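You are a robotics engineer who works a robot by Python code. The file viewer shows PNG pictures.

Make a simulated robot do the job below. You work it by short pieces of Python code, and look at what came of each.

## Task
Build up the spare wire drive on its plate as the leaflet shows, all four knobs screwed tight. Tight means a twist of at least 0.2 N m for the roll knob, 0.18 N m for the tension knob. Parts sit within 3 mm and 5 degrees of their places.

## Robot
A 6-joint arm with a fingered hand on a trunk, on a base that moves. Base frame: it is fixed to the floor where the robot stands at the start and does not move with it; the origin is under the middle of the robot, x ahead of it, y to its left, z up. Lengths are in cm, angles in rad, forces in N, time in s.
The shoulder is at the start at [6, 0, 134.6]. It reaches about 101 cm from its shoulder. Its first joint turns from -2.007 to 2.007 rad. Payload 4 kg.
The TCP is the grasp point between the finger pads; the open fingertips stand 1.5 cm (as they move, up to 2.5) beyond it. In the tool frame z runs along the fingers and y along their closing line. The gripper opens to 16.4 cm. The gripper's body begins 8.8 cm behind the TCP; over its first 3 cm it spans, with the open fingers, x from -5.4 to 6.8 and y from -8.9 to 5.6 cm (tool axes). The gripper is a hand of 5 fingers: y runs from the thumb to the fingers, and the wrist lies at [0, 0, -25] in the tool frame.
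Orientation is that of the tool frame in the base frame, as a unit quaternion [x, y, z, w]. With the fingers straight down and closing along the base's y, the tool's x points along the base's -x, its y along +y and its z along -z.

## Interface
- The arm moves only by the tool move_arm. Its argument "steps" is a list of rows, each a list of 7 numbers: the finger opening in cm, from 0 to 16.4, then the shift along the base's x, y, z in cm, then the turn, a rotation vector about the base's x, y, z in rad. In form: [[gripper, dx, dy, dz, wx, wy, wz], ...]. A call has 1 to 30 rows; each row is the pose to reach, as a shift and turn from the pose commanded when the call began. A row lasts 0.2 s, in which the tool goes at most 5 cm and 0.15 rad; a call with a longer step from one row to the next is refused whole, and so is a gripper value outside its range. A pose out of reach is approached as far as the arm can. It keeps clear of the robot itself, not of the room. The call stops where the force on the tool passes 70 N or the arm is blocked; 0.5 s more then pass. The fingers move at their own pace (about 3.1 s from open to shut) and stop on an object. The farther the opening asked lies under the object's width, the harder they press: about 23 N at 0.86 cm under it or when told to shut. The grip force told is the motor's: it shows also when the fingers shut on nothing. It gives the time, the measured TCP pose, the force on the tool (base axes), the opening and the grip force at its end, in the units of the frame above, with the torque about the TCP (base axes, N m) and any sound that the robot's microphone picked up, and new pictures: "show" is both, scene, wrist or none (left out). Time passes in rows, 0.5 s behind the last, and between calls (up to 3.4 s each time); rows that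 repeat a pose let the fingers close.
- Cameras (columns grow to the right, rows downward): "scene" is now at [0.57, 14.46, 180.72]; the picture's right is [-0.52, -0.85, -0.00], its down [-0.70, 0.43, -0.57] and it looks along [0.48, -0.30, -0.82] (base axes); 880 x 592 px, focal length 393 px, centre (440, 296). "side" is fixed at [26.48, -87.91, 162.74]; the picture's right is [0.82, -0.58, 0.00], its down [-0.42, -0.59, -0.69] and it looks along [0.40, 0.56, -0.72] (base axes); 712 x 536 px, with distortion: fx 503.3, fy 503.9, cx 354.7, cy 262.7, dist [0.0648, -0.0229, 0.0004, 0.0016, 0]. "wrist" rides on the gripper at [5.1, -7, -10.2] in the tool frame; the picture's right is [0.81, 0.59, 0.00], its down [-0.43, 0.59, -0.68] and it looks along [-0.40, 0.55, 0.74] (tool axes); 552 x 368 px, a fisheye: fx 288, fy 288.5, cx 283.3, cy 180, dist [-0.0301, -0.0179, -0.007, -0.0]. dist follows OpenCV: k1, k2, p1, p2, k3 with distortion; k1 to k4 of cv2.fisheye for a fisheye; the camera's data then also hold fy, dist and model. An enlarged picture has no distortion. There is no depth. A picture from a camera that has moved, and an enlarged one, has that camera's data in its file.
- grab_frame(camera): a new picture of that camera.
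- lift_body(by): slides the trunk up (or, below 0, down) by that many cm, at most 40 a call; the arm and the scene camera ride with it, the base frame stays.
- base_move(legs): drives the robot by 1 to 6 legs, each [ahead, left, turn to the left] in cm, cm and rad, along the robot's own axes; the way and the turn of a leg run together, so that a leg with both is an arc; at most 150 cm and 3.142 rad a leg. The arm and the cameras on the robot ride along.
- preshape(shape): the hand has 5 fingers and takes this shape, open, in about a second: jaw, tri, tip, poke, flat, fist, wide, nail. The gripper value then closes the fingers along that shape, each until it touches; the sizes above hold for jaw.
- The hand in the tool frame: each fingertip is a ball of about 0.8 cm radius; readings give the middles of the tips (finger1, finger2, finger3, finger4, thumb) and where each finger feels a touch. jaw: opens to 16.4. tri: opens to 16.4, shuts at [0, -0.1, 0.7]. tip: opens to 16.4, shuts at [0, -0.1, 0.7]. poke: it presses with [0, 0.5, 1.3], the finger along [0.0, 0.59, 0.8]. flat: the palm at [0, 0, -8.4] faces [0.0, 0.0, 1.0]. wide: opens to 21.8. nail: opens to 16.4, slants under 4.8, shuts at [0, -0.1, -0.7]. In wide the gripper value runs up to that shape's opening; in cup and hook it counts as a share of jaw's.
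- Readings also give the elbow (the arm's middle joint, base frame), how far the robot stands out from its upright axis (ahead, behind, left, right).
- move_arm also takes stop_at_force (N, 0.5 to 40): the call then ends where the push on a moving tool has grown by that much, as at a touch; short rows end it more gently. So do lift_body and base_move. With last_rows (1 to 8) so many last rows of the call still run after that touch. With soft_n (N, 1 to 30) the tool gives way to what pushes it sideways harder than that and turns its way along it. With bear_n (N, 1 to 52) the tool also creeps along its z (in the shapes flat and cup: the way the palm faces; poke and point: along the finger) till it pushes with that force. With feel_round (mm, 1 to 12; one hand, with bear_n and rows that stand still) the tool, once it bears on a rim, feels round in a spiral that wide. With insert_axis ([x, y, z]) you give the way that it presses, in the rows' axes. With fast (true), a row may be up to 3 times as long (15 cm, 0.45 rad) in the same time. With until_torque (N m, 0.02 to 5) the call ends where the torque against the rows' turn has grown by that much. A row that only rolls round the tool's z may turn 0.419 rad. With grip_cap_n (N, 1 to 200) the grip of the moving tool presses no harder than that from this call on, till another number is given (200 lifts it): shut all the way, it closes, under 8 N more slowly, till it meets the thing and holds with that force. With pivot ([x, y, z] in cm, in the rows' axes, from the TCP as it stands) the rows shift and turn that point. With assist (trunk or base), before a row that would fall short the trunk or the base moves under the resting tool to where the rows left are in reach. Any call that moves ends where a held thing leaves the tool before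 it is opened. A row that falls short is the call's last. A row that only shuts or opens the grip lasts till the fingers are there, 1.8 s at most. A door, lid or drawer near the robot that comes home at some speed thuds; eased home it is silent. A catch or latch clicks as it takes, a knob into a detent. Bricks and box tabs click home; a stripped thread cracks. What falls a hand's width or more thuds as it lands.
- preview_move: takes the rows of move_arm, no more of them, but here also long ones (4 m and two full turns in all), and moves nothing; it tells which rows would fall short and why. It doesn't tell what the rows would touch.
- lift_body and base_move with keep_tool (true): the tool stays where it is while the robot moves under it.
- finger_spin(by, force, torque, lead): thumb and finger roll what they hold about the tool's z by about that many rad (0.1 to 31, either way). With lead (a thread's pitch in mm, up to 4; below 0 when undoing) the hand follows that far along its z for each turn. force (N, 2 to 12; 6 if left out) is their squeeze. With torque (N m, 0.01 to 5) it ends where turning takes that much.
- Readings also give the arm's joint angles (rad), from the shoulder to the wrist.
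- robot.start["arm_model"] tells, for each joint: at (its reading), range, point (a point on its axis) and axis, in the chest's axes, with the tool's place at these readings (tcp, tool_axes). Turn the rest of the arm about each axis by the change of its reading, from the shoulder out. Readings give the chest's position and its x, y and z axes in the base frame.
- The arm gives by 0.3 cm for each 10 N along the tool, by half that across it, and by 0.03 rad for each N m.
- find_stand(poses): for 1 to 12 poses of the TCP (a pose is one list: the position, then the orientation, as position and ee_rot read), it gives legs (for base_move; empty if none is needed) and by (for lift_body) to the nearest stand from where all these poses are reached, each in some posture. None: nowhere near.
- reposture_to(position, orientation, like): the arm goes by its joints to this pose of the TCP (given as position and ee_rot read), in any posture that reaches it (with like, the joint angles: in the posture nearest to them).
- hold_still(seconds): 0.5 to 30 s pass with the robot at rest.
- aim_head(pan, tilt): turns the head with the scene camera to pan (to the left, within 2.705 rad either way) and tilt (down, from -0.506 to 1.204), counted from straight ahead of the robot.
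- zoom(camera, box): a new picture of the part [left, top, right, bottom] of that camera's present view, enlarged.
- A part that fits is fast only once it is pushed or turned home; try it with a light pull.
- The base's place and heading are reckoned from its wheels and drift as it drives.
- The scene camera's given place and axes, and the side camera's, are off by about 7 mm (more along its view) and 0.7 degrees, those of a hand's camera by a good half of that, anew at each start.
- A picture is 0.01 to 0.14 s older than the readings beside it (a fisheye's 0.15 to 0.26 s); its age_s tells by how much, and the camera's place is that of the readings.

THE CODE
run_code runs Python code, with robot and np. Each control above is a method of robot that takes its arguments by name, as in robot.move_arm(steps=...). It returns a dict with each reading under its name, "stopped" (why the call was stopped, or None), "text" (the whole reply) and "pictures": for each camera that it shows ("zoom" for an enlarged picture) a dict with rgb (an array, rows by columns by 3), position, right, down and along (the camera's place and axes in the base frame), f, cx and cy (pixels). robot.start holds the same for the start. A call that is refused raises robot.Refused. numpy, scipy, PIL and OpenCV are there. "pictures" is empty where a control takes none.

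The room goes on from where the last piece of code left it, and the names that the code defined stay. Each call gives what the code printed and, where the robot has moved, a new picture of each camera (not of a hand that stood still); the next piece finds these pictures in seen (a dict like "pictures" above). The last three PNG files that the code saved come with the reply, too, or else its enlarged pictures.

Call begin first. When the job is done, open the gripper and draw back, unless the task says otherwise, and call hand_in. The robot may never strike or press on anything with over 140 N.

Request:
begin()

```text
The code runs in /workdir/runs/start0.
time_s: 0.0
position: [27.49, -39.43, 116.49]
ee_rot: [-0.001, 1.0, 0.0, 0.0]
force: [0.2, 0.7, 0.0]
wrist_torque: [0.01, 0.0, 0.0]
width: 16.41
gripper_force: 0.1
shape: jaw
fingertips: [[8.47, -2.76, 0.68], [5.3, 7.28, 0.69], [-5.39, 7.39, 0.68], [-8.51, -2.8, 0.75], [-0.06, -9.09, 0.66]]
joint angles: [1.073, 0.281, 0.0, 2.077, 0.0, 0.785, -2.644]
elbow: [12.59, -12.27, 167.52]
trunk travel left (down, up): [-87.4, 11.6]
robot x, y, heading: [0.21, -0.13, 0.002]
stands out: [37.1, 30.8, 30.8, 49.3]
chest position: [0.01, -0.04, 134.51]
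chest axes: [[1.0, 0.0, -0.0004], [0.0, 1.0, 0.0005], [0.0004, -0.0005, 1.0]]
head pan, tilt: [-0.552, 0.967]
at 0 s; pictures: scene, wrist, side
```

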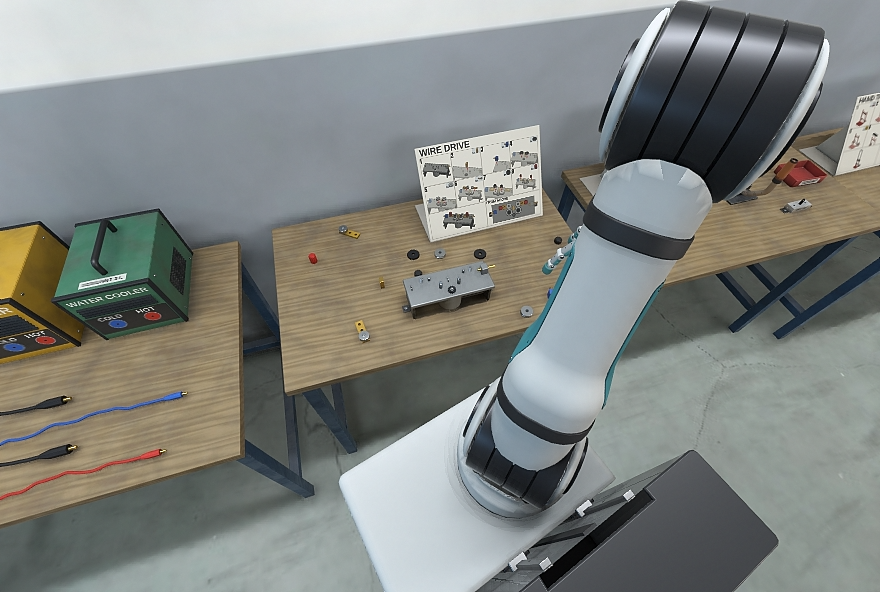

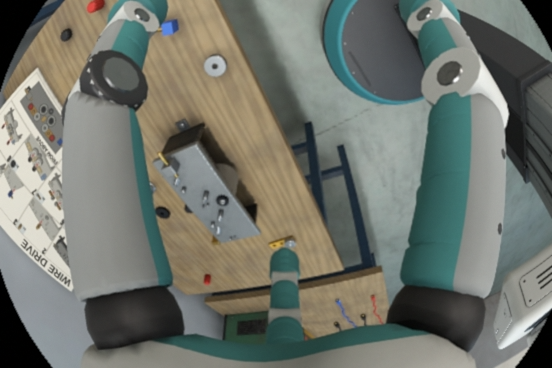

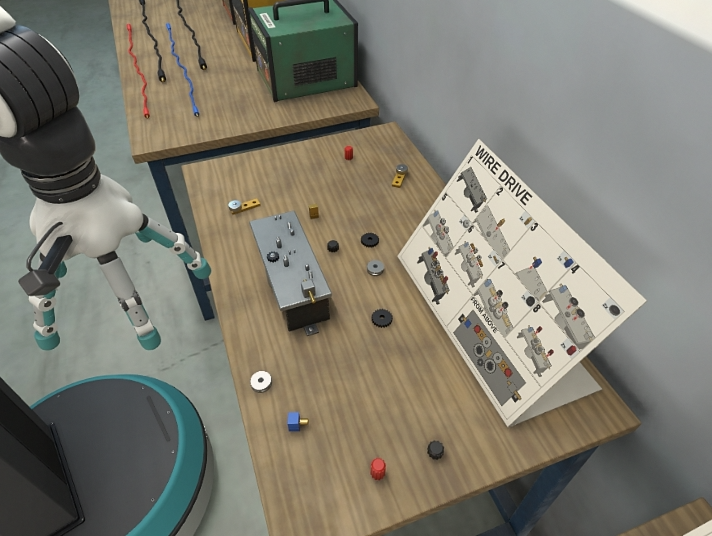

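```python
from PIL import Image
import cv2, json
print(robot.start.keys())
print(robot.start['arm_model'])
for k,v in robot.start['pictures'].items():
    print(k,{a:b for a,b in v.items() if a!='rgb'})
r=robot.zoom(camera='scene',box=[405,115,555,245])
print(r['text'])
z=r['pictures']['zoom']; print(z['rgb'].shape,{a:b for a,b in z.items() if a!='rgb'})
Image.fromarray(z['rgb']).save('a.png')
r=robot.zoom(camera='side',box=[390,130,660,430])
Image.fromarray(r['pictures']['zoom']['rgb']).save('b.png')
r=robot.zoom(camera='side',box=[210,180,420,350])
Image.fromarray(r['pictures']['zoom']['rgb']).save('c.png')
```

```text
dict_keys(['stopped', 'text', 'time_s', 'position', 'ee_rot', 'force', 'wrist_torque', 'width', 'gripper_force', 'shape', 'fingertips', 'joint angles', 'elbow', 'trunk travel left (down, up)', 'robot x, y, heading', 'stands out', 'chest position', 'chest axes', 'head pan, tilt', 'pictures', 'arm_model'])
{'at': [1.07268, 0.2803, 0.0, 2.07659, -0.00017, 0.7847, -2.64348], 'range': [[-1.95477, 1.95477], [-0.31416, 2.70526], [0.0, 0.0], [0.03491, 2.56563], [-2.86234, 2.86234], [-1.41372, 1.41372], [-3.00197, 3.00197]], 'point': [[5.95, 0.07, -9.96], [5.95, 0.07, 0.04], [7.34, -2.5, 10.21], [12.38, -11.77, 32.87], [18.07, -22.23, 26.47], [27.36, -39.3, 7.04], [27.36, -39.31, 0.04]], 'axis': [[0.0004, -0.0005, -1.0], [0.8785, 0.4777, 0.0001], [0.0, 0.0, 0.0], [0.8785, 0.4777, 0.0001], [0.3379, -0.6212, -0.7071], [0.8785, 0.4778, 0.0], [0.0004, -0.0006, -1.0]], 'slides': [False, False, False, False, False, False, False], 'tcp': [27.36, -39.32, -17.96], 'tool_axes': [[-1.0, 0.0, -0.0004], [0.0, 1.0, -0.0006], [0.0004, -0.0006, -1.0]]}
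scene {'position': array([  0.57,  14.46, 180.72]), 'right': array([-5.235e-01, -8.521e-01, -2.000e-04]), 'down': array([-0.7016,  0.4312, -0.5673]), 'along': array([ 0.4835, -0.2968, -0.8235]), 'f': 393.2, 'cx': 440.0, 'cy': 296.0, 'age_s': 0.103}
wrist {'position': array([ 22.25, -46.43, 126.77]), 'right': array([-0.8091,  0.5876,  0.0009]), 'down': array([0.4324, 0.5943, 0.6781]), 'along': array([ 0.3979,  0.5491, -0.735 ]), 'f': 288.0, 'cx': 283.3, 'cy': 180.0, 'fy': 288.5, 'dist': array([-0.0301, -0.0179, -0.007 , -0.    ]), 'model': 'fisheye', 'age_s': 0.217}
side {'position': array([ 26.48, -87.91, 162.74]), 'right': array([ 0.8154, -0.5789,  0.    ]), 'down': array([-0.4193, -0.5906, -0.6895]), 'along': array([ 0.3992,  0.5622, -0.7243]), 'f': 503.3, 'cx': 354.7, 'cy': 262.7, 'fy': 503.9, 'dist': array([ 0.0648, -0.0229,  0.0004,  0.0016,  0.    ]), 'model': 'radial', 'age_s': 0.094}
4.55 times; it has an f, cx and cy of its own
(592, 880, 3) {'position': array([  0.57,  14.46, 180.72]), 'right': array([-5.235e-01, -8.521e-01, -2.000e-04]), 'down': array([-0.7016,  0.4312, -0.5673]), 'along': array([ 0.4835, -0.2968, -0.8235]), 'f': 1790.4, 'cx': 257.8, 'cy': 824.2, 'age_s': 0.103}
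at 0 s; pictures: a.png, b.png, c.png
```

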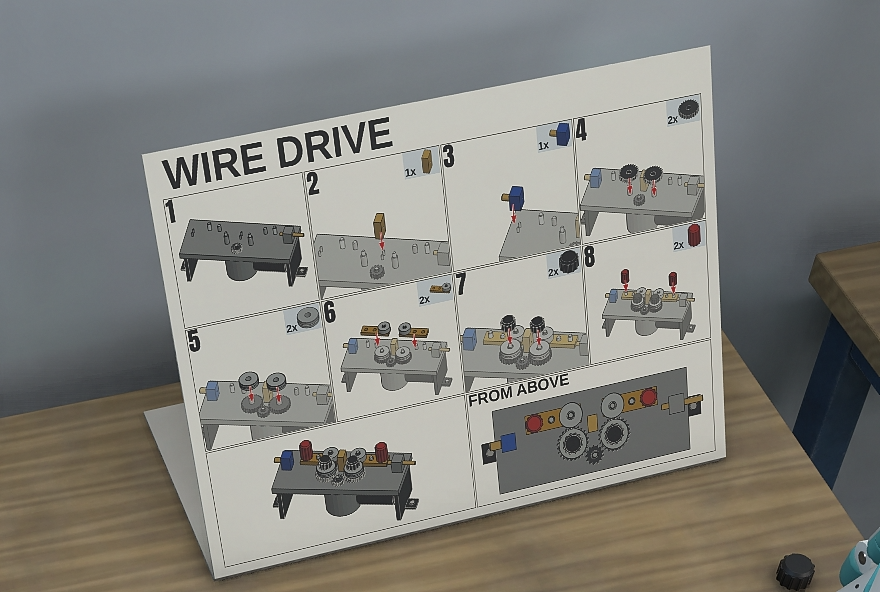

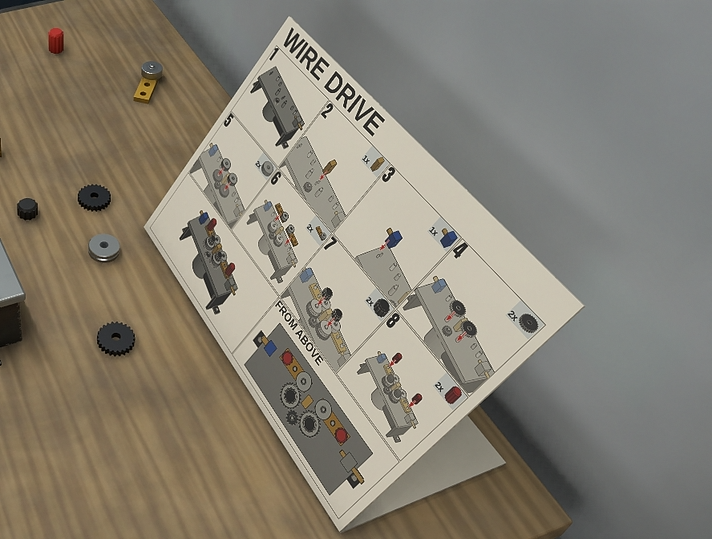

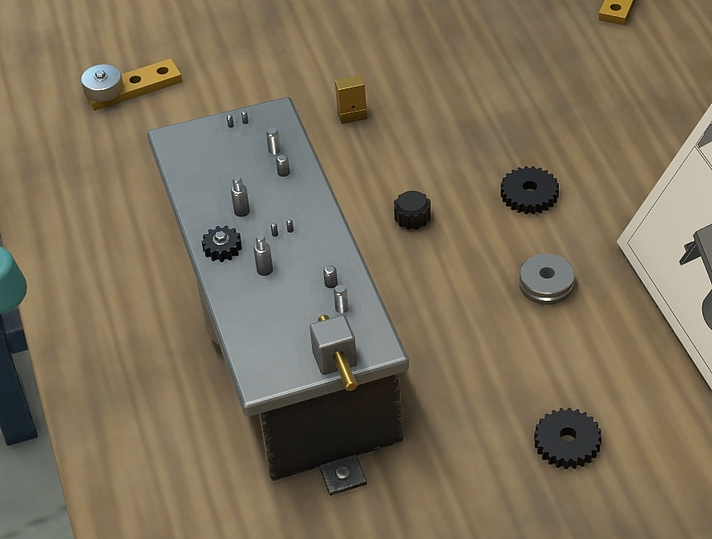

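```python
def zm(cam,box,name=None):
    r=robot.zoom(camera=cam,box=[float(b) for b in box])
    z=r['pictures']['zoom']
    if name: Image.fromarray(z['rgb']).save(name)
    return z
zm('scene',[415,140,485,190],'a.png')
zm('scene',[475,128,545,180],'b.png')
zm('scene',[480,188,545,230],'c.png')
```

```text
at 0 s; pictures: a.png, b.png, c.png
```

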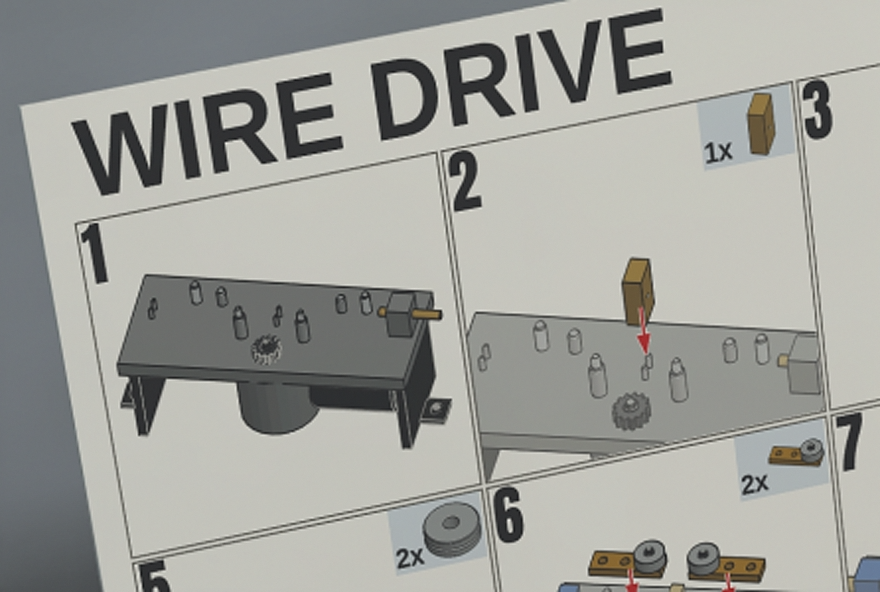

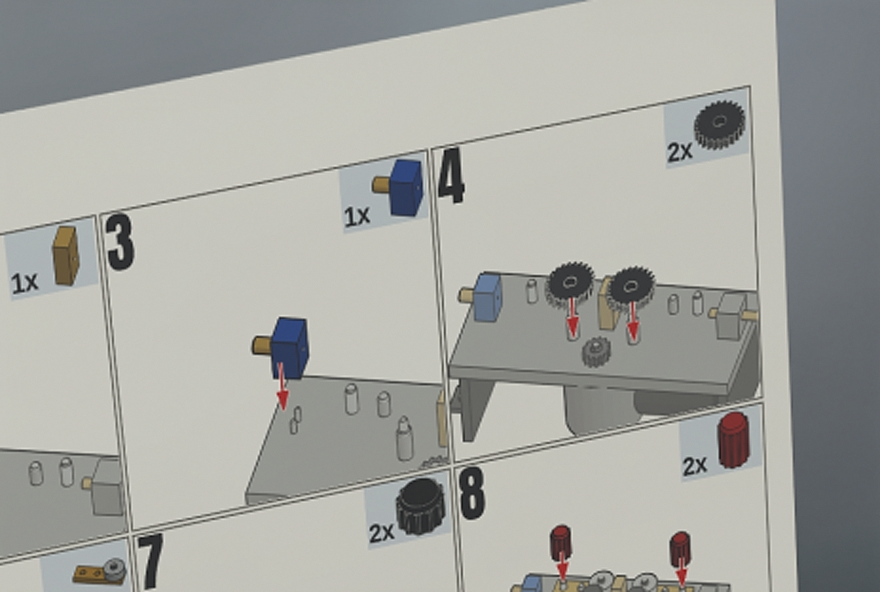

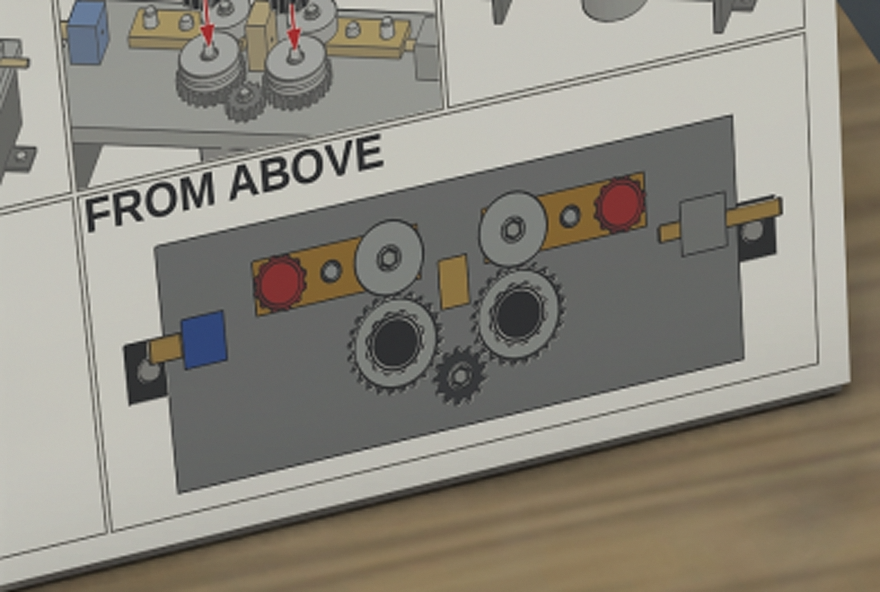

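```python
zm('scene',[420,175,490,240],'a.png')
zm('scene',[470,160,545,210],'b.png')
zm('scene',[395,240,505,325],'c.png')
```

```text
at 0 s; pictures: a.png, b.png, c.png
```

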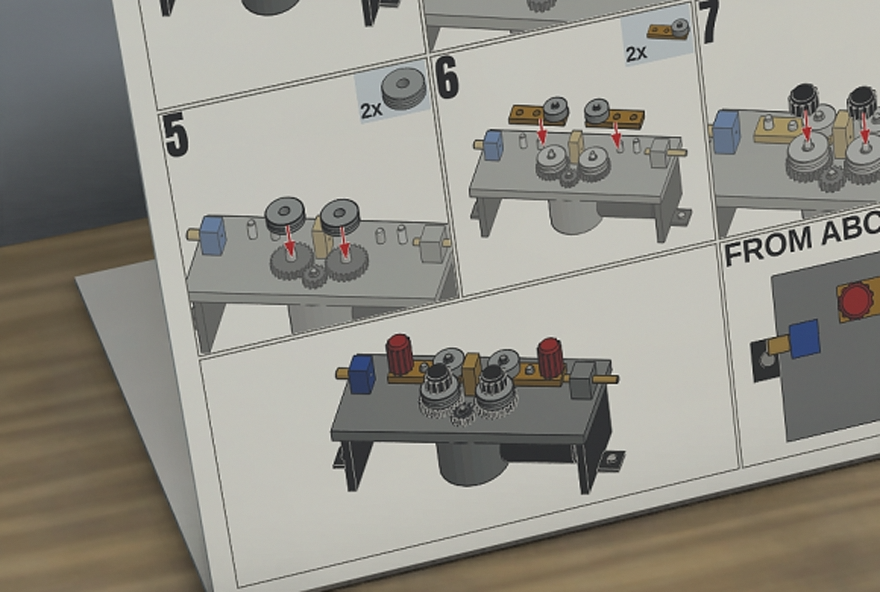

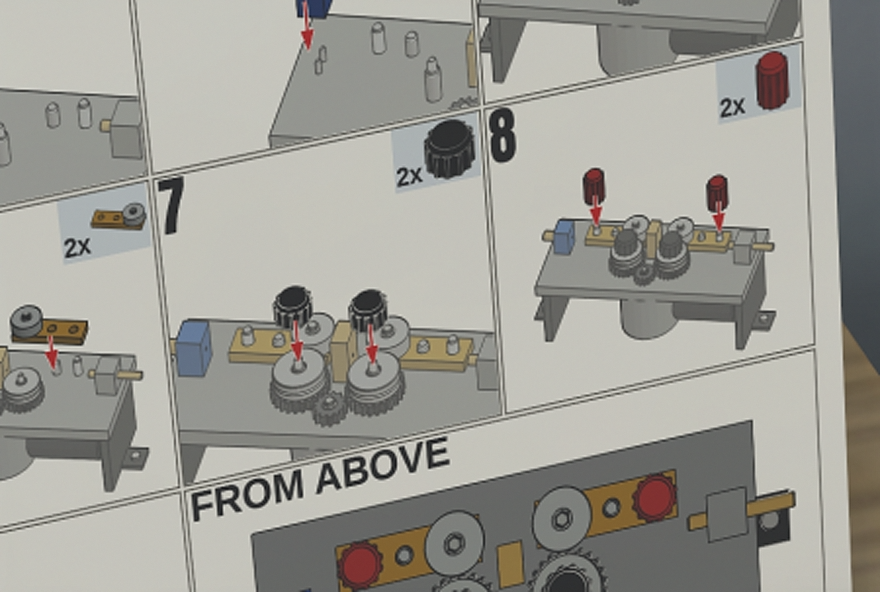

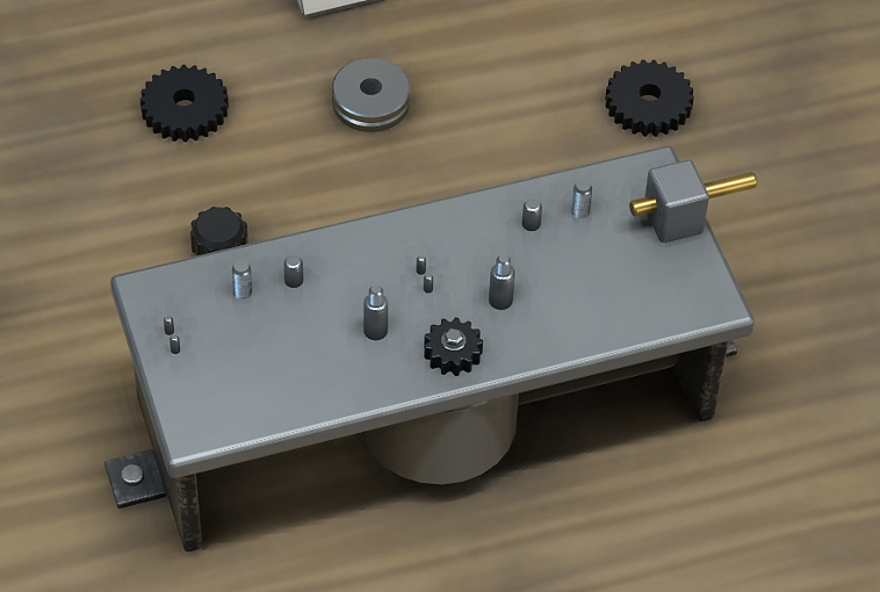

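```python
zm('scene',[295,215,405,290],'a.png')
zm('scene',[335,270,445,350],'b.png')
zm('side',[235,360,455,500],'c.png')
```

```text
at 0 s; pictures: a.png, b.png, c.png
```

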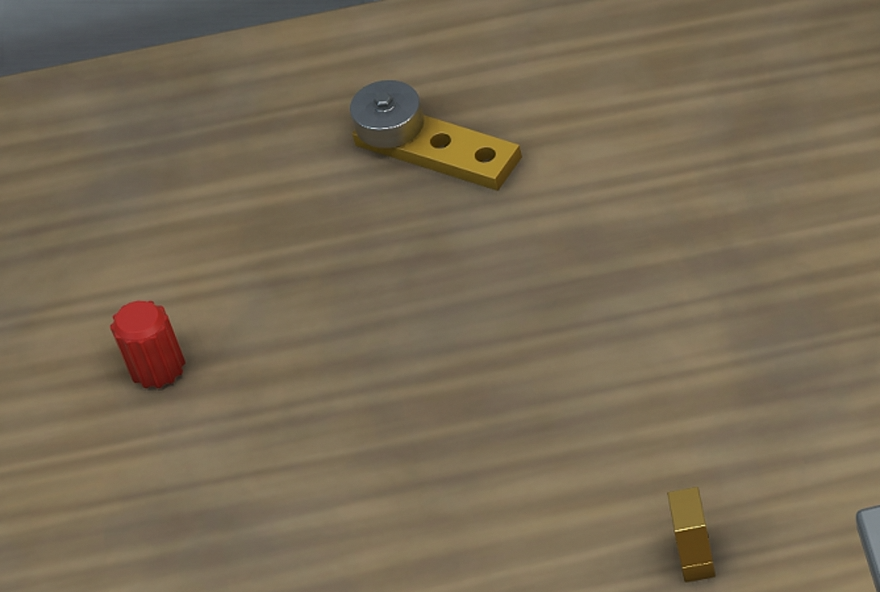

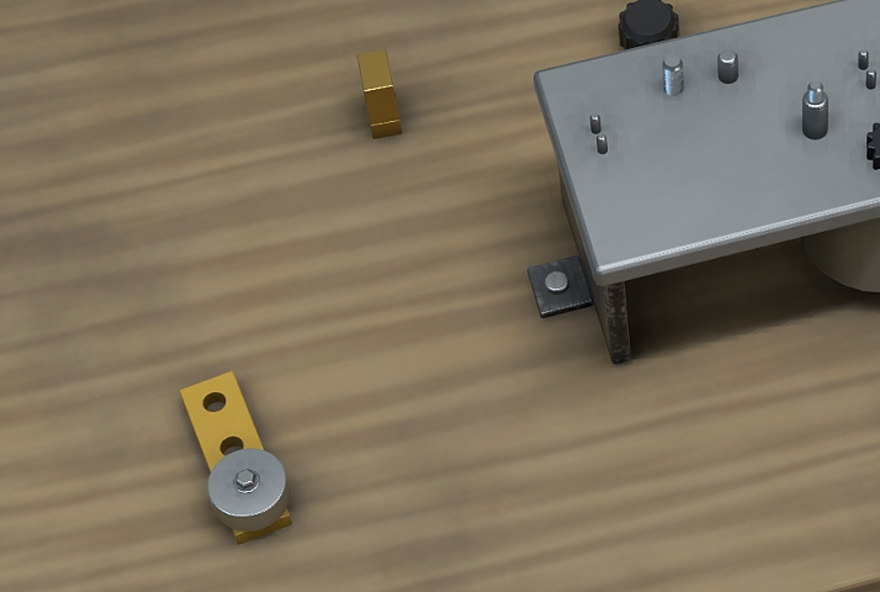

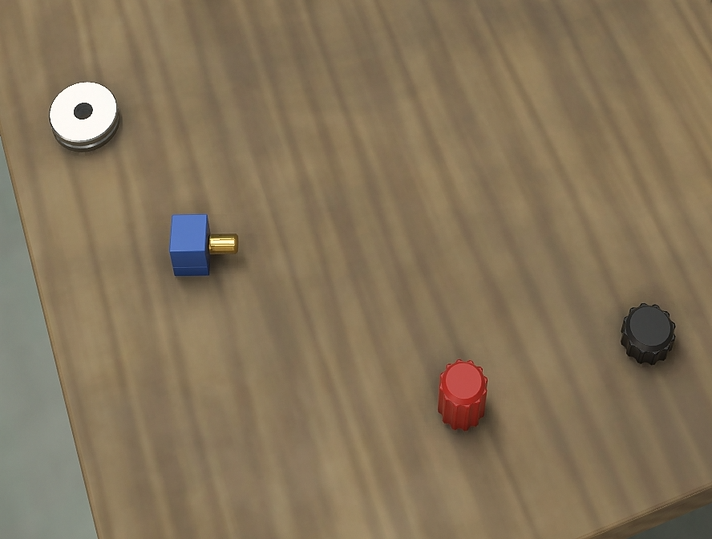

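```python
from scipy.spatial.transform import Rotation as Rot
from scipy.optimize import least_squares
np.set_printoptions(precision=3,suppress=True,linewidth=160)
def Rc(c): 
    R=np.array([c['right'],c['down'],c['along']],float)
    U,_,Vt=np.linalg.svd(R); return U@Vt
def Kc(c): return np.array([[c['f'],0,c['cx']],[0,c.get('fy',c['f']),c['cy']],[0,0,1.]])
def ray(c,uv):
    p=np.array(uv,float).reshape(1,1,2)
    m=c.get('model')
    if m=='fisheye': n=cv2.fisheye.undistortPoints(p,Kc(c),np.array(c['dist'],float))[0,0]
    elif m=='radial': n=cv2.undistortPoints(p,Kc(c),np.array(c['dist'],float))[0,0]
    else: n=np.array([(uv[0]-c['cx'])/c['f'],(uv[1]-c['cy'])/c.get('fy',c['f'])])
    d=Rc(c).T@np.array([n[0],n[1],1.]); return np.array(c['position'],float),d/np.linalg.norm(d)
def proj(c,P):
    P=np.atleast_2d(np.array(P,float)); q=(P-c['position'])@Rc(c).T
    m=c.get('model')
    if m=='fisheye': uv=cv2.fisheye.projectPoints(q.reshape(-1,1,3),np.zeros(3),np.zeros(3),Kc(c),np.array(c['dist'],float))[0].reshape(-1,2)
    elif m=='radial': uv=cv2.projectPoints(q.reshape(-1,1,3),np.zeros(3),np.zeros(3),Kc(c),np.array(c['dist'],float))[0].reshape(-1,2)
    else: uv=np.c_[c['f']*q[:,0]/q[:,2]+c['cx'],c.get('fy',c['f'])*q[:,1]/q[:,2]+c['cy']]
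    return uv if len(uv)>1 else uv[0]
def onz(c,uv,z):
    o,d=ray(c,uv); return o+d*(z-o[2])/d[2]
def tri(obs):
    A=np.zeros((3,3));b=np.zeros(3);rs=[ray(c,uv) for c,uv in obs]
    for o,d in rs:
        M=np.eye(3)-np.outer(d,d);A+=M;b+=M@o
    P=np.linalg.solve(A,b)
    return P,[round(float(np.linalg.norm(np.cross(P-o,d))),2) for o,d in rs]
SC0=robot.start['pictures']['scene'];SD=robot.start['pictures']['side'];W0=robot.start['pictures']['wrist']
pts={'redL':((312,256),(349,149)),'armFar':((343,229),(402,167)),'armNear':((364,335),(235,204)),'mid':((381,282),(313,208)),
'gearL':((413,254),(370,239)),'rollA':((439,253),(375,266)),'gearR':((480,253),(382,317)),'knobL':((417,271),(333,244)),'rollB':((526,311),(261,380)),'knobR':((558,240),(436,447))}
for k,(a,b) in pts.items(): print(k,*tri([(SC0,a),(SD,b)]))
zs=zm('scene',[395,240,505,325]); zd=zm('side',[210,180,420,350])
pp={'c1':((112,277),(290,98)),'c2':((170,466),(149,131)),'c3':((753,320),(245,405)),'c4':((672,147),(408,360)),'shL':((376,290),(237,181)),'shR':((503,260),(261,240)),'pin':((453,336),(220,235)),'stL':((241,266),(272,132)),'stR':((582,188),(340,289))}
for k,(a,b) in pp.items(): print(k,*tri([(zs,a),(zd,b)]))
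for n,uv in [('blue',(294,418)),('redR',(378,464))]: print(n,onz(SD,uv,85))
```

```text
redL [91.331  6.601 85.681] [0.54, 0.54]
armFar [98.569 -6.82  84.505] [0.76, 0.76]
armNear [56.979  4.744 84.869] [0.25, 0.25]
mid [71.095 -7.522 84.989] [0.46, 0.46]
gearL [ 77.258 -22.055  82.881] [0.37, 0.37]
rollA [ 73.109 -29.49   82.919] [0.34, 0.34]
gearR [ 66.2   -41.089  82.562] [0.24, 0.24]
knobL [ 69.247 -19.256  83.968] [0.02, 0.02]
rollB [ 40.196 -39.661  82.715] [0.05, 0.05]
knobR [ 57.329 -66.859  82.392] [0.29, 0.29]
c1 [ 64.111 -11.892  90.751] [0.3, 0.3]
c2 [54.666 -9.371 90.826] [0.25, 0.25]
c3 [ 48.544 -33.204  90.403] [0.15, 0.15]
c4 [ 57.989 -35.763  90.25 ] [0.26, 0.26]
shL [ 55.984 -19.693  93.521] [0.2, 0.2]
shR [ 54.702 -24.888  93.335] [0.19, 0.19]
pin [ 53.431 -21.739  91.91 ] [0.19, 0.19]
stL [ 60.505 -16.052  92.591] [0.24, 0.24]
stR [ 56.878 -30.223  92.234] [0.25, 0.25]
blue [ 40.856 -50.438  85.   ]
redR [ 47.577 -64.337  85.   ]
at 0 s; pictures: 014_zoom.png, 015_zoom.png
```

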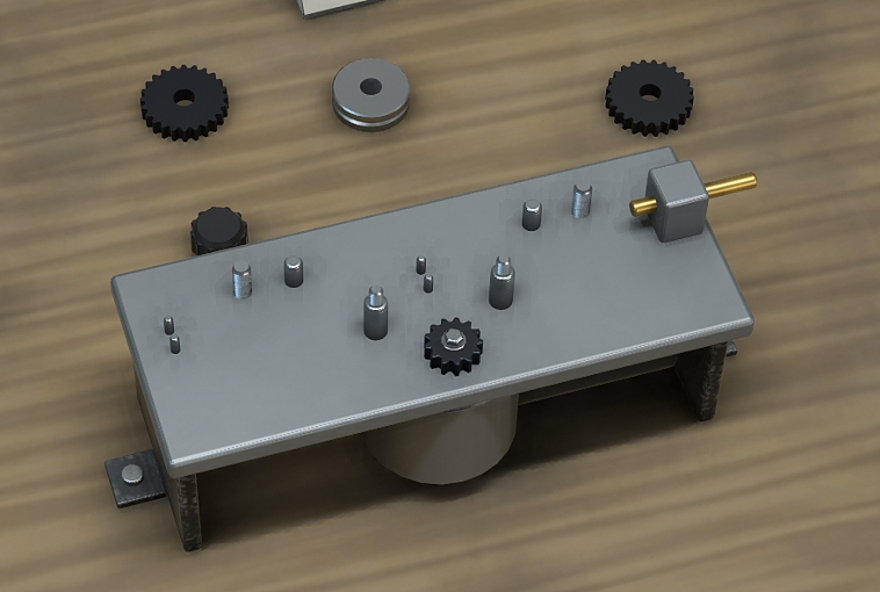

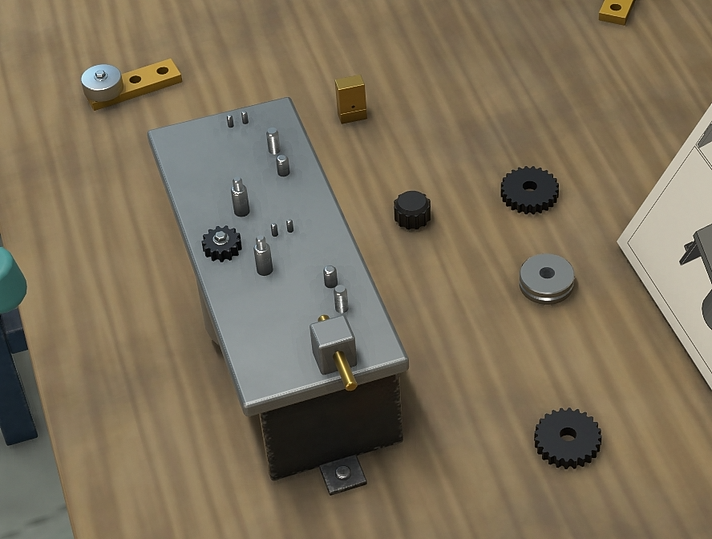

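```python
for n,uv in [('FL',(285,392)),('BL',(272,230)),('front',(510,337)),('leaf L',(430,241)),('leaf R',(544,215))]: print(n,onz(SC0,uv,82.3))
for n,uv in [('FL',(183,166)),('BL',(393,122)),('BR',(640,424)),('front',(270,530)),('leafL',(398,259)),('leafR',(508,427)),('right',(400,528))]: print(n,onz(SD,uv,82.3))
print('leaftop',tri([(SC0,(415,149)),(SD,(478,139))]),tri([(SC0,(540,125)),(SD,(646,299))]))
for n,uv in [('legFL',(352,450)),('leg2',(308,494))]: print(n,onz(SC0,uv,0))
for n,uv in [('base edge',(213,450)),('base edge',(130,375)),('b',(180,392)),('b',(185,530))]: print(n,onz(SD,uv,25))
q=[0,1,0,0]
P=[[98.6,-6.8,84]+q,[91.3,6.6,85]+q,[47,-64,85]+q,[57,-67,84]+q,[40,-40,84]+q,[55,-22,95]+q]
print(robot.find_stand(poses=P))
print(robot.find_stand(poses=P[2:]))
r=robot.aim_head(pan=-0.25,tilt=1.2); print(r['text'])
```

```text
FL [53.624 29.228 82.3  ]
BL [112.062  13.766  82.3  ]
front [ 35.929 -30.534  82.3  ]
leaf L [ 79.254 -29.907  82.3  ]
leaf R [ 68.749 -70.632  82.3  ]
FL [53.999 30.205 82.3  ]
BL [113.642  15.144  82.3  ]
BR [ 88.024 -82.964  82.3  ]
front [ 29.841 -61.907  82.3  ]
leafL [ 79.307 -30.113  82.3  ]
leafR [ 69.768 -71.057  82.3  ]
right [ 45.372 -72.623  82.3  ]
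leaftop (array([ 93.425, -33.463, 108.665]), [0.64, 0.64]) (array([ 84.214, -74.447, 108.085]), [0.73, 0.73])
legFL [56.886 25.307  0.   ]
leg2 [50.415 48.084  0.   ]
base edge [ 29.035 -16.523  25.   ]
base edge [18.202 20.23  25.   ]
b [28.361  5.712 25.   ]
b [ 15.215 -31.044  25.   ]
{'stopped': None, 'text': 'legs: [[30.0, 0.0, 0.0]]\nby: -20.0', 'legs': [[30.0, 0.0, 0.0]], 'by': -20.0, 'pictures': {}}
{'stopped': None, 'text': 'legs: [[22.5, -22.5, 0.0]]\nby: 0.0', 'legs': [[22.5, -22.5, 0.0]], 'by': 0.0, 'pictures': {}}
time_s: 1.2
position: [27.45, -39.44, 116.52]
ee_rot: [-0.001, 1.0, 0.001, 0.0]
force: [-0.6, -0.3, 0.4]
wrist_torque: [0.03, 0.02, -0.03]
width: 16.41
gripper_force: 0.0
shape: jaw
fingertips: [[8.47, -2.76, 0.68], [5.3, 7.28, 0.69], [-5.39, 7.39, 0.68], [-8.51, -2.8, 0.75], [-0.06, -9.09, 0.66]]
joint angles: [1.073, 0.279, 0.0, 2.077, 0.0, 0.785, -2.644]
elbow: [12.37, -11.68, 167.19]
trunk travel left (down, up): [-87.4, 11.6]
robot x, y, heading: [0.21, -0.13, 0.002]
stands out: [37.1, 30.8, 30.8, 49.3]
chest position: [0.01, -0.04, 134.51]
chest axes: [[1.0, 0.0, -0.0004], [0.0, 1.0, 0.0005], [0.0004, -0.0005, 1.0]]
head pan, tilt: [-0.251, 1.199]
at 1 s; pictures: scene, wrist, side
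```

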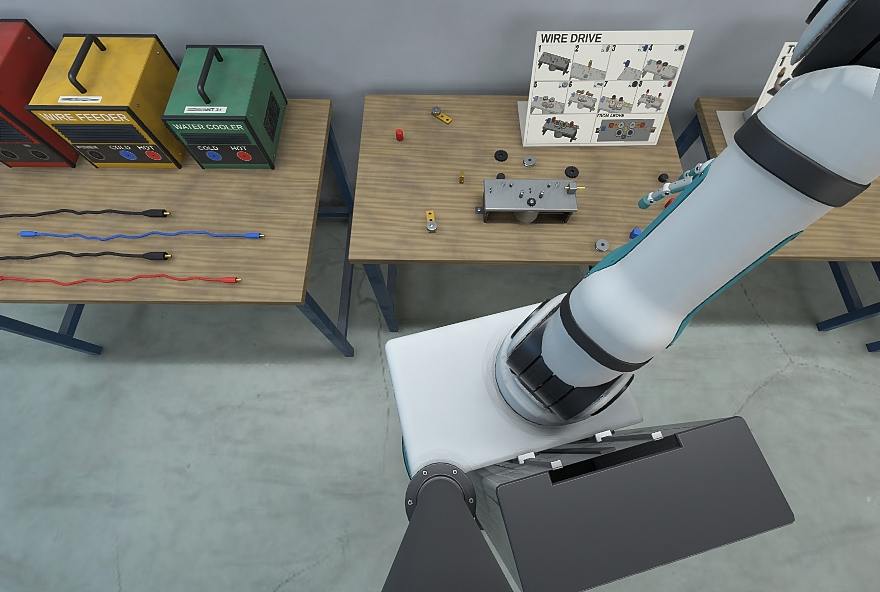

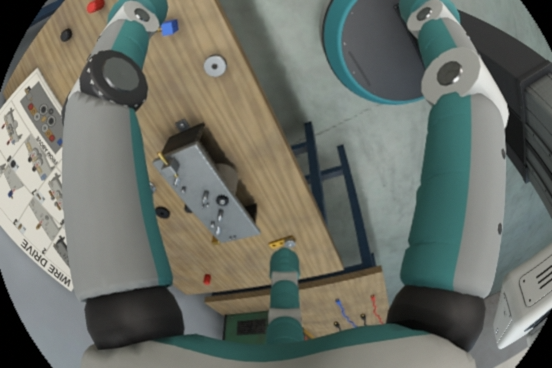

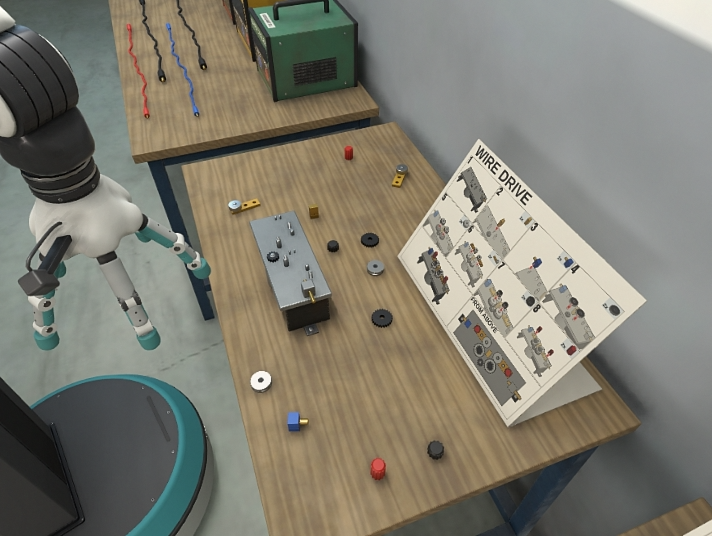

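```python
c=r['pictures']['scene']
for z in (115,120,125): print(z,onz(c,(387,345),z),onz(c,(560,294),z))
r=robot.preshape(shape='tip'); print(r['text'])
def hold(w,n=1,**k): return robot.move_arm(steps=[[w,0,0,0,0,0,0]]*n,**k)
r=hold(4,3); print(r['fingertips'],r['width'],r['time_s'])
r=hold(4,3); print(r['fingertips'],r['width'],r['time_s'])
zm('side',[0,130,240,370],'a.png')
```

```text
115 [ 17.733  21.555 115.   ] [ 19.173  -9.689 115.   ]
120 [ 16.334  21.199 120.   ] [ 17.662  -7.609 120.   ]
125 [ 14.936  20.843 125.   ] [ 16.152  -5.53  125.   ]
time_s: 2.1
position: [27.45, -39.44, 116.52]
ee_rot: [-0.001, 1.0, 0.001, 0.0]
force: [-0.1, -0.4, -0.1]
wrist_torque: [0.01, 0.0, 0.01]
width: 16.41
gripper_force: 0.0
shape: tip
fingertips: [[11.26, -3.73, -1.11], [5.3, 7.28, 0.69], [-5.39, 7.39, 0.68], [-11.29, -3.67, -1.12], [-0.06, -9.09, 0.66]]
joint angles: [1.073, 0.279, 0.0, 2.077, 0.0, 0.785, -2.644]
elbow: [12.37, -11.68, 167.19]
trunk travel left (down, up): [-87.4, 11.6]
robot x, y, heading: [0.21, -0.13, 0.002]
stands out: [40.0, 30.8, 30.8, 49.3]
chest position: [0.01, -0.04, 134.51]
chest axes: [[1.0, 0.0, -0.0004], [0.0, 1.0, 0.0005], [0.0004, -0.0005, 1.0]]
head pan, tilt: [-0.251, 1.199]
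[[11.07, -3.56, -0.97], [1.6, 2.2, 0.61], [-1.58, 2.23, 0.62], [-11.15, -3.63, -0.88], [0.04, -2.74, 0.7]] 4.02 6.1
[[11.07, -3.56, -0.97], [1.6, 2.2, 0.61], [-1.58, 2.23, 0.62], [-11.15, -3.63, -0.88], [0.04, -2.74, 0.7]] 4.02 6.8
at 7 s; pictures: scene, wrist, side, a.png
```

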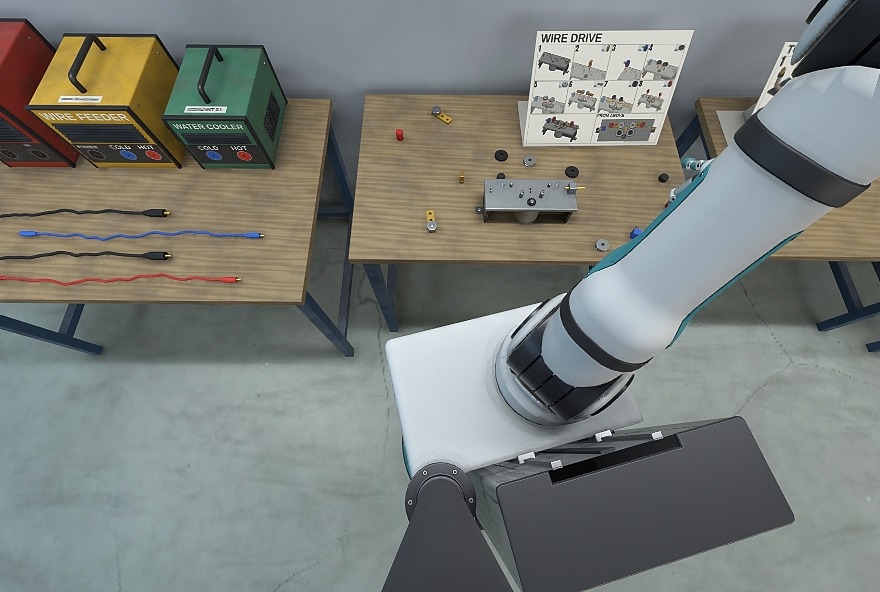

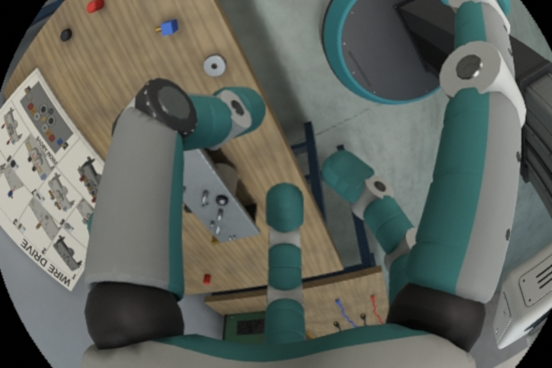

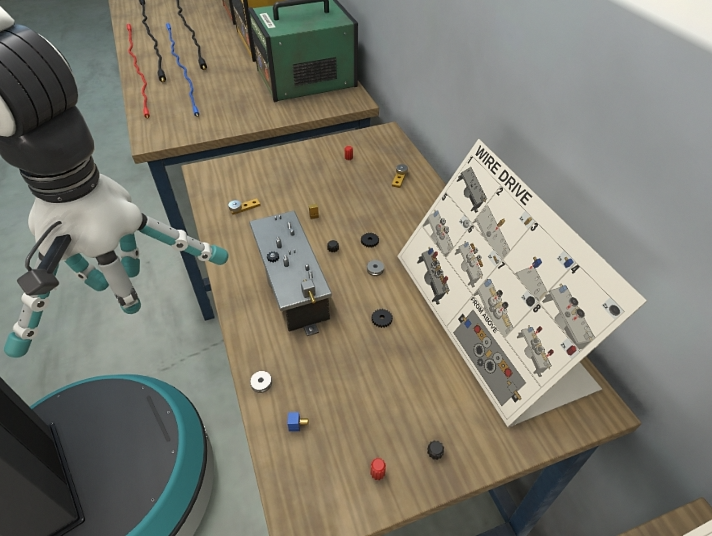

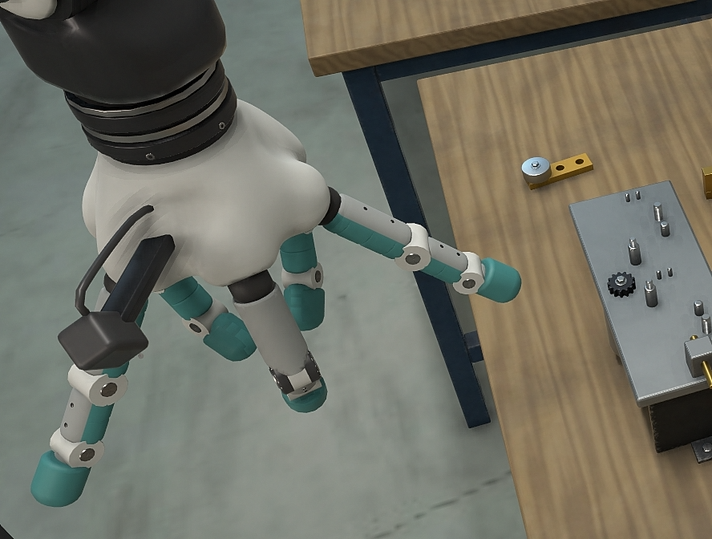

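```python
for w in (3,2,1.2,0.5):
    r=hold(w,3); print('tip',w,r['fingertips'],r['width'],r['time_s'])
r=hold(2,3,show='wrist')
Image.fromarray(r['pictures']['wrist']['rgb']).resize((1104,736),Image.BICUBIC).save('a.png')
r=robot.preshape(shape='nail'); print(r['width'])
for w in (6,4.8,4,3,2,1.2,2):
    r=hold(w,3); print('nail',w,r['fingertips'],r['width'],r['time_s'])
zm('side',[0,190,200,370],'b.png')
```

```text
tip 3 [[10.51, -3.42, -0.5], [1.22, 1.84, 0.61], [-1.31, 1.81, 0.6], [-10.59, -3.61, -0.49], [-0.01, -2.36, 0.6]] 3.1 8.5
tip 2 [[11.14, -3.61, -1.17], [1.07, 1.46, 0.63], [-0.95, 1.36, 0.61], [-11.17, -3.66, -1.09], [0.06, -1.83, 0.58]] 2.06 9.9
tip 1.2 [[11.27, -3.63, -1.0], [0.82, 1.05, 0.59], [-0.84, 1.09, 0.61], [-11.14, -3.62, -1.05], [0.06, -1.39, 0.53]] 1.38 11.7
tip 0.5 [[11.04, -3.64, -0.91], [0.74, 0.91, 0.67], [-0.7, 0.75, 0.72], [-11.02, -3.63, -0.85], [-0.05, -0.96, 0.61]] 0.49 13.6
15.85
nail 6 [[11.1, -3.59, -0.81], [2.18, 3.02, -0.01], [-2.18, 3.01, 0.06], [-11.29, -3.59, -1.03], [0.0, -3.83, -0.06]] 5.9 18.7
nail 4.8 [[11.26, -3.68, -1.13], [1.8, 2.61, -0.71], [-1.85, 2.62, -0.71], [-11.22, -3.62, -1.01], [0.0, -3.22, -0.67]] 4.9 20.1
nail 4 [[11.26, -3.68, -1.13], [1.59, 2.33, -0.72], [-1.57, 2.14, -0.76], [-11.31, -3.75, -1.05], [-0.01, -2.87, -0.83]] 3.94 21.5
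nail 3 [[11.16, -3.69, -1.06], [1.27, 1.84, -0.75], [-1.3, 1.8, -0.76], [-10.82, -3.5, -0.71], [0.04, -2.33, -0.71]] 2.92 22.9
nail 2 [[11.03, -3.62, -0.81], [1.02, 1.37, -0.65], [-0.92, 1.52, -0.82], [-11.33, -3.61, -1.08], [-0.01, -1.78, -0.8]] 1.98 24.6
nail 1.2 [[11.07, -3.67, -0.94], [0.82, 1.08, -0.79], [-0.81, 1.09, -0.78], [-11.04, -3.6, -0.87], [0.01, -1.36, -0.78]] 1.27 26.0
nail 2 [[11.07, -3.67, -0.94], [1.05, 1.37, -0.67], [-0.96, 1.45, -0.76], [-11.04, -3.6, -0.87], [0.04, -1.76, -0.86]] 2.06 27.0
at 27 s; pictures: scene, wrist, side, a.png, b.png
```

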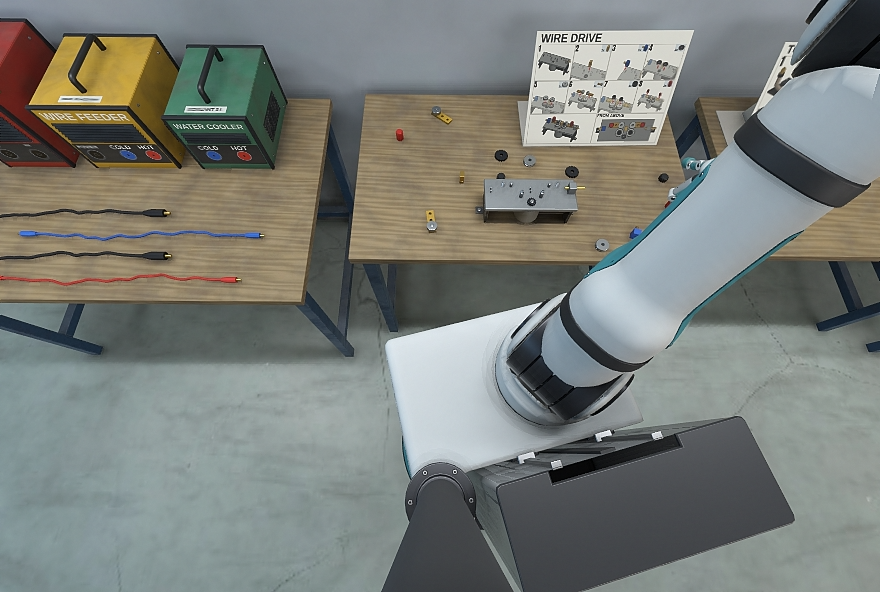

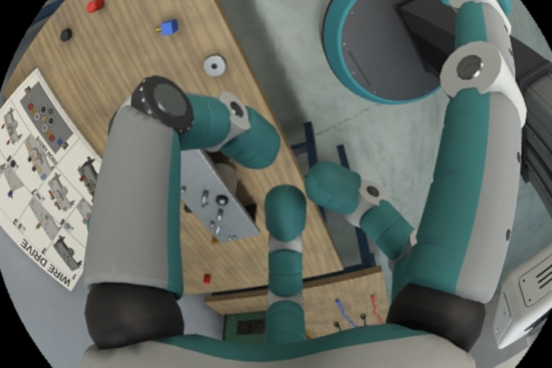

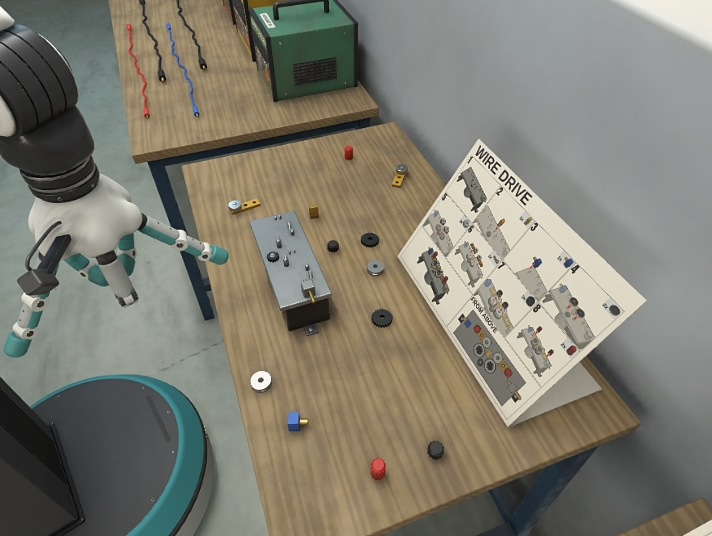

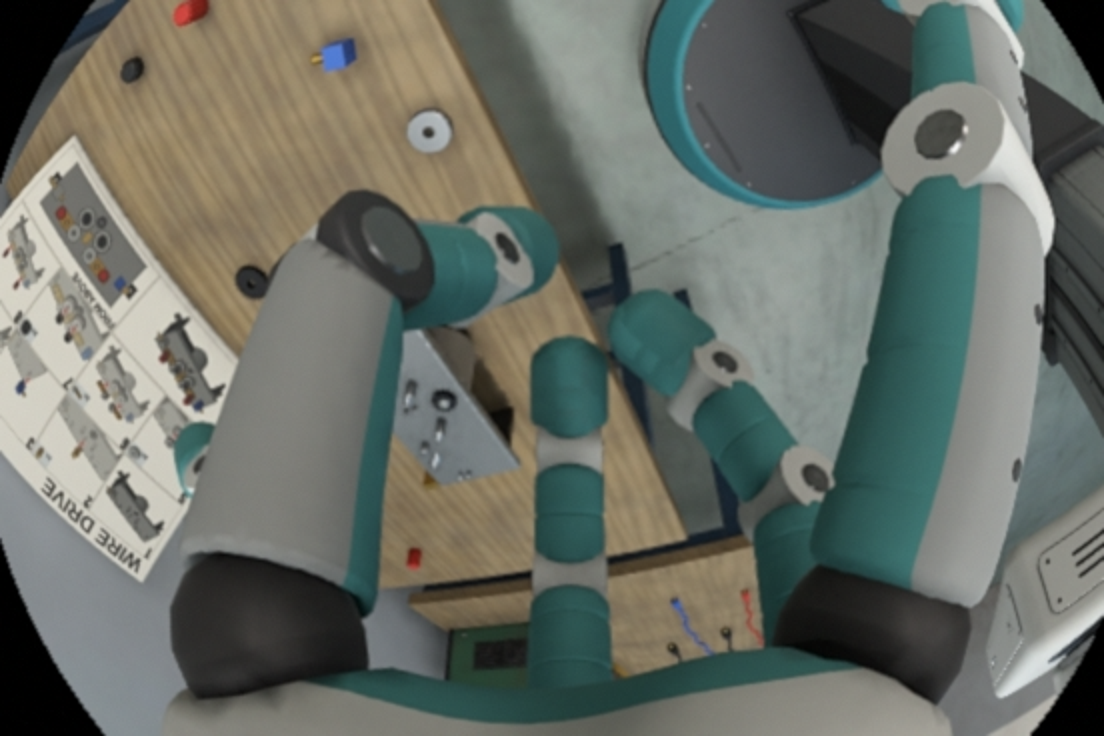

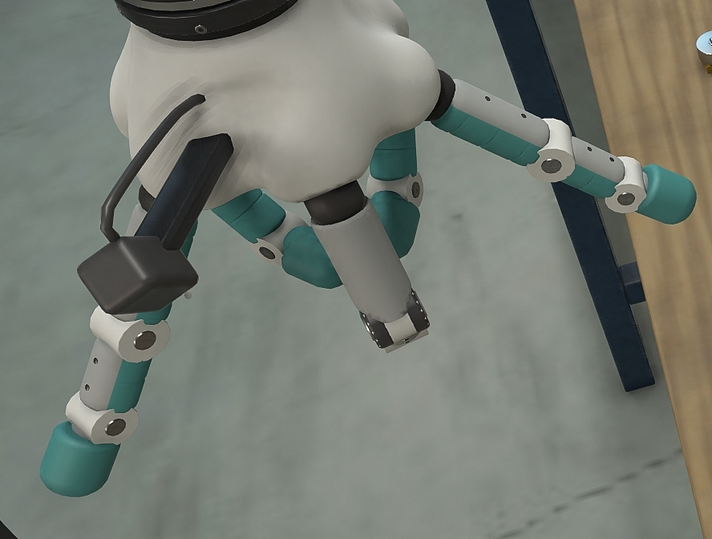

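```python
r=robot.preshape(shape='tip')
r=robot.base_move(legs=[[0,0,-0.258],[23.0,-3.0,0]]); print(r['text'])
```

```text
time_s: 30.9
position: [37.85, -53.76, 116.58]
ee_rot: [0.129, 0.992, 0.0, 0.0]
force: [0.1, -0.5, -0.5]
wrist_torque: [0.0, 0.0, 0.04]
width: 16.37
gripper_force: 0.0
shape: tip
fingertips: [[11.07, -3.67, -0.94], [5.31, 7.31, 0.71], [-5.2, 7.13, 0.72], [-11.11, -3.6, -0.97], [-0.05, -9.05, 0.69]]
joint angles: [1.075, 0.276, 0.0, 2.079, 0.0, 0.787, -2.646]
elbow: [30.81, -23.28, 167.18]
trunk travel left (down, up): [-87.4, 11.6]
robot x, y, heading: [21.55, -8.77, -0.258]
stands out: [39.7, 33.6, 30.8, 49.3]
chest position: [21.53, -8.71, 134.57]
chest axes: [[0.9669, -0.2551, 0.0004], [0.2551, 0.9669, 0.0002], [-0.0004, -0.0001, 1.0]]
head pan, tilt: [-0.251, 1.199]
at 31 s; pictures: scene, wrist, side
```

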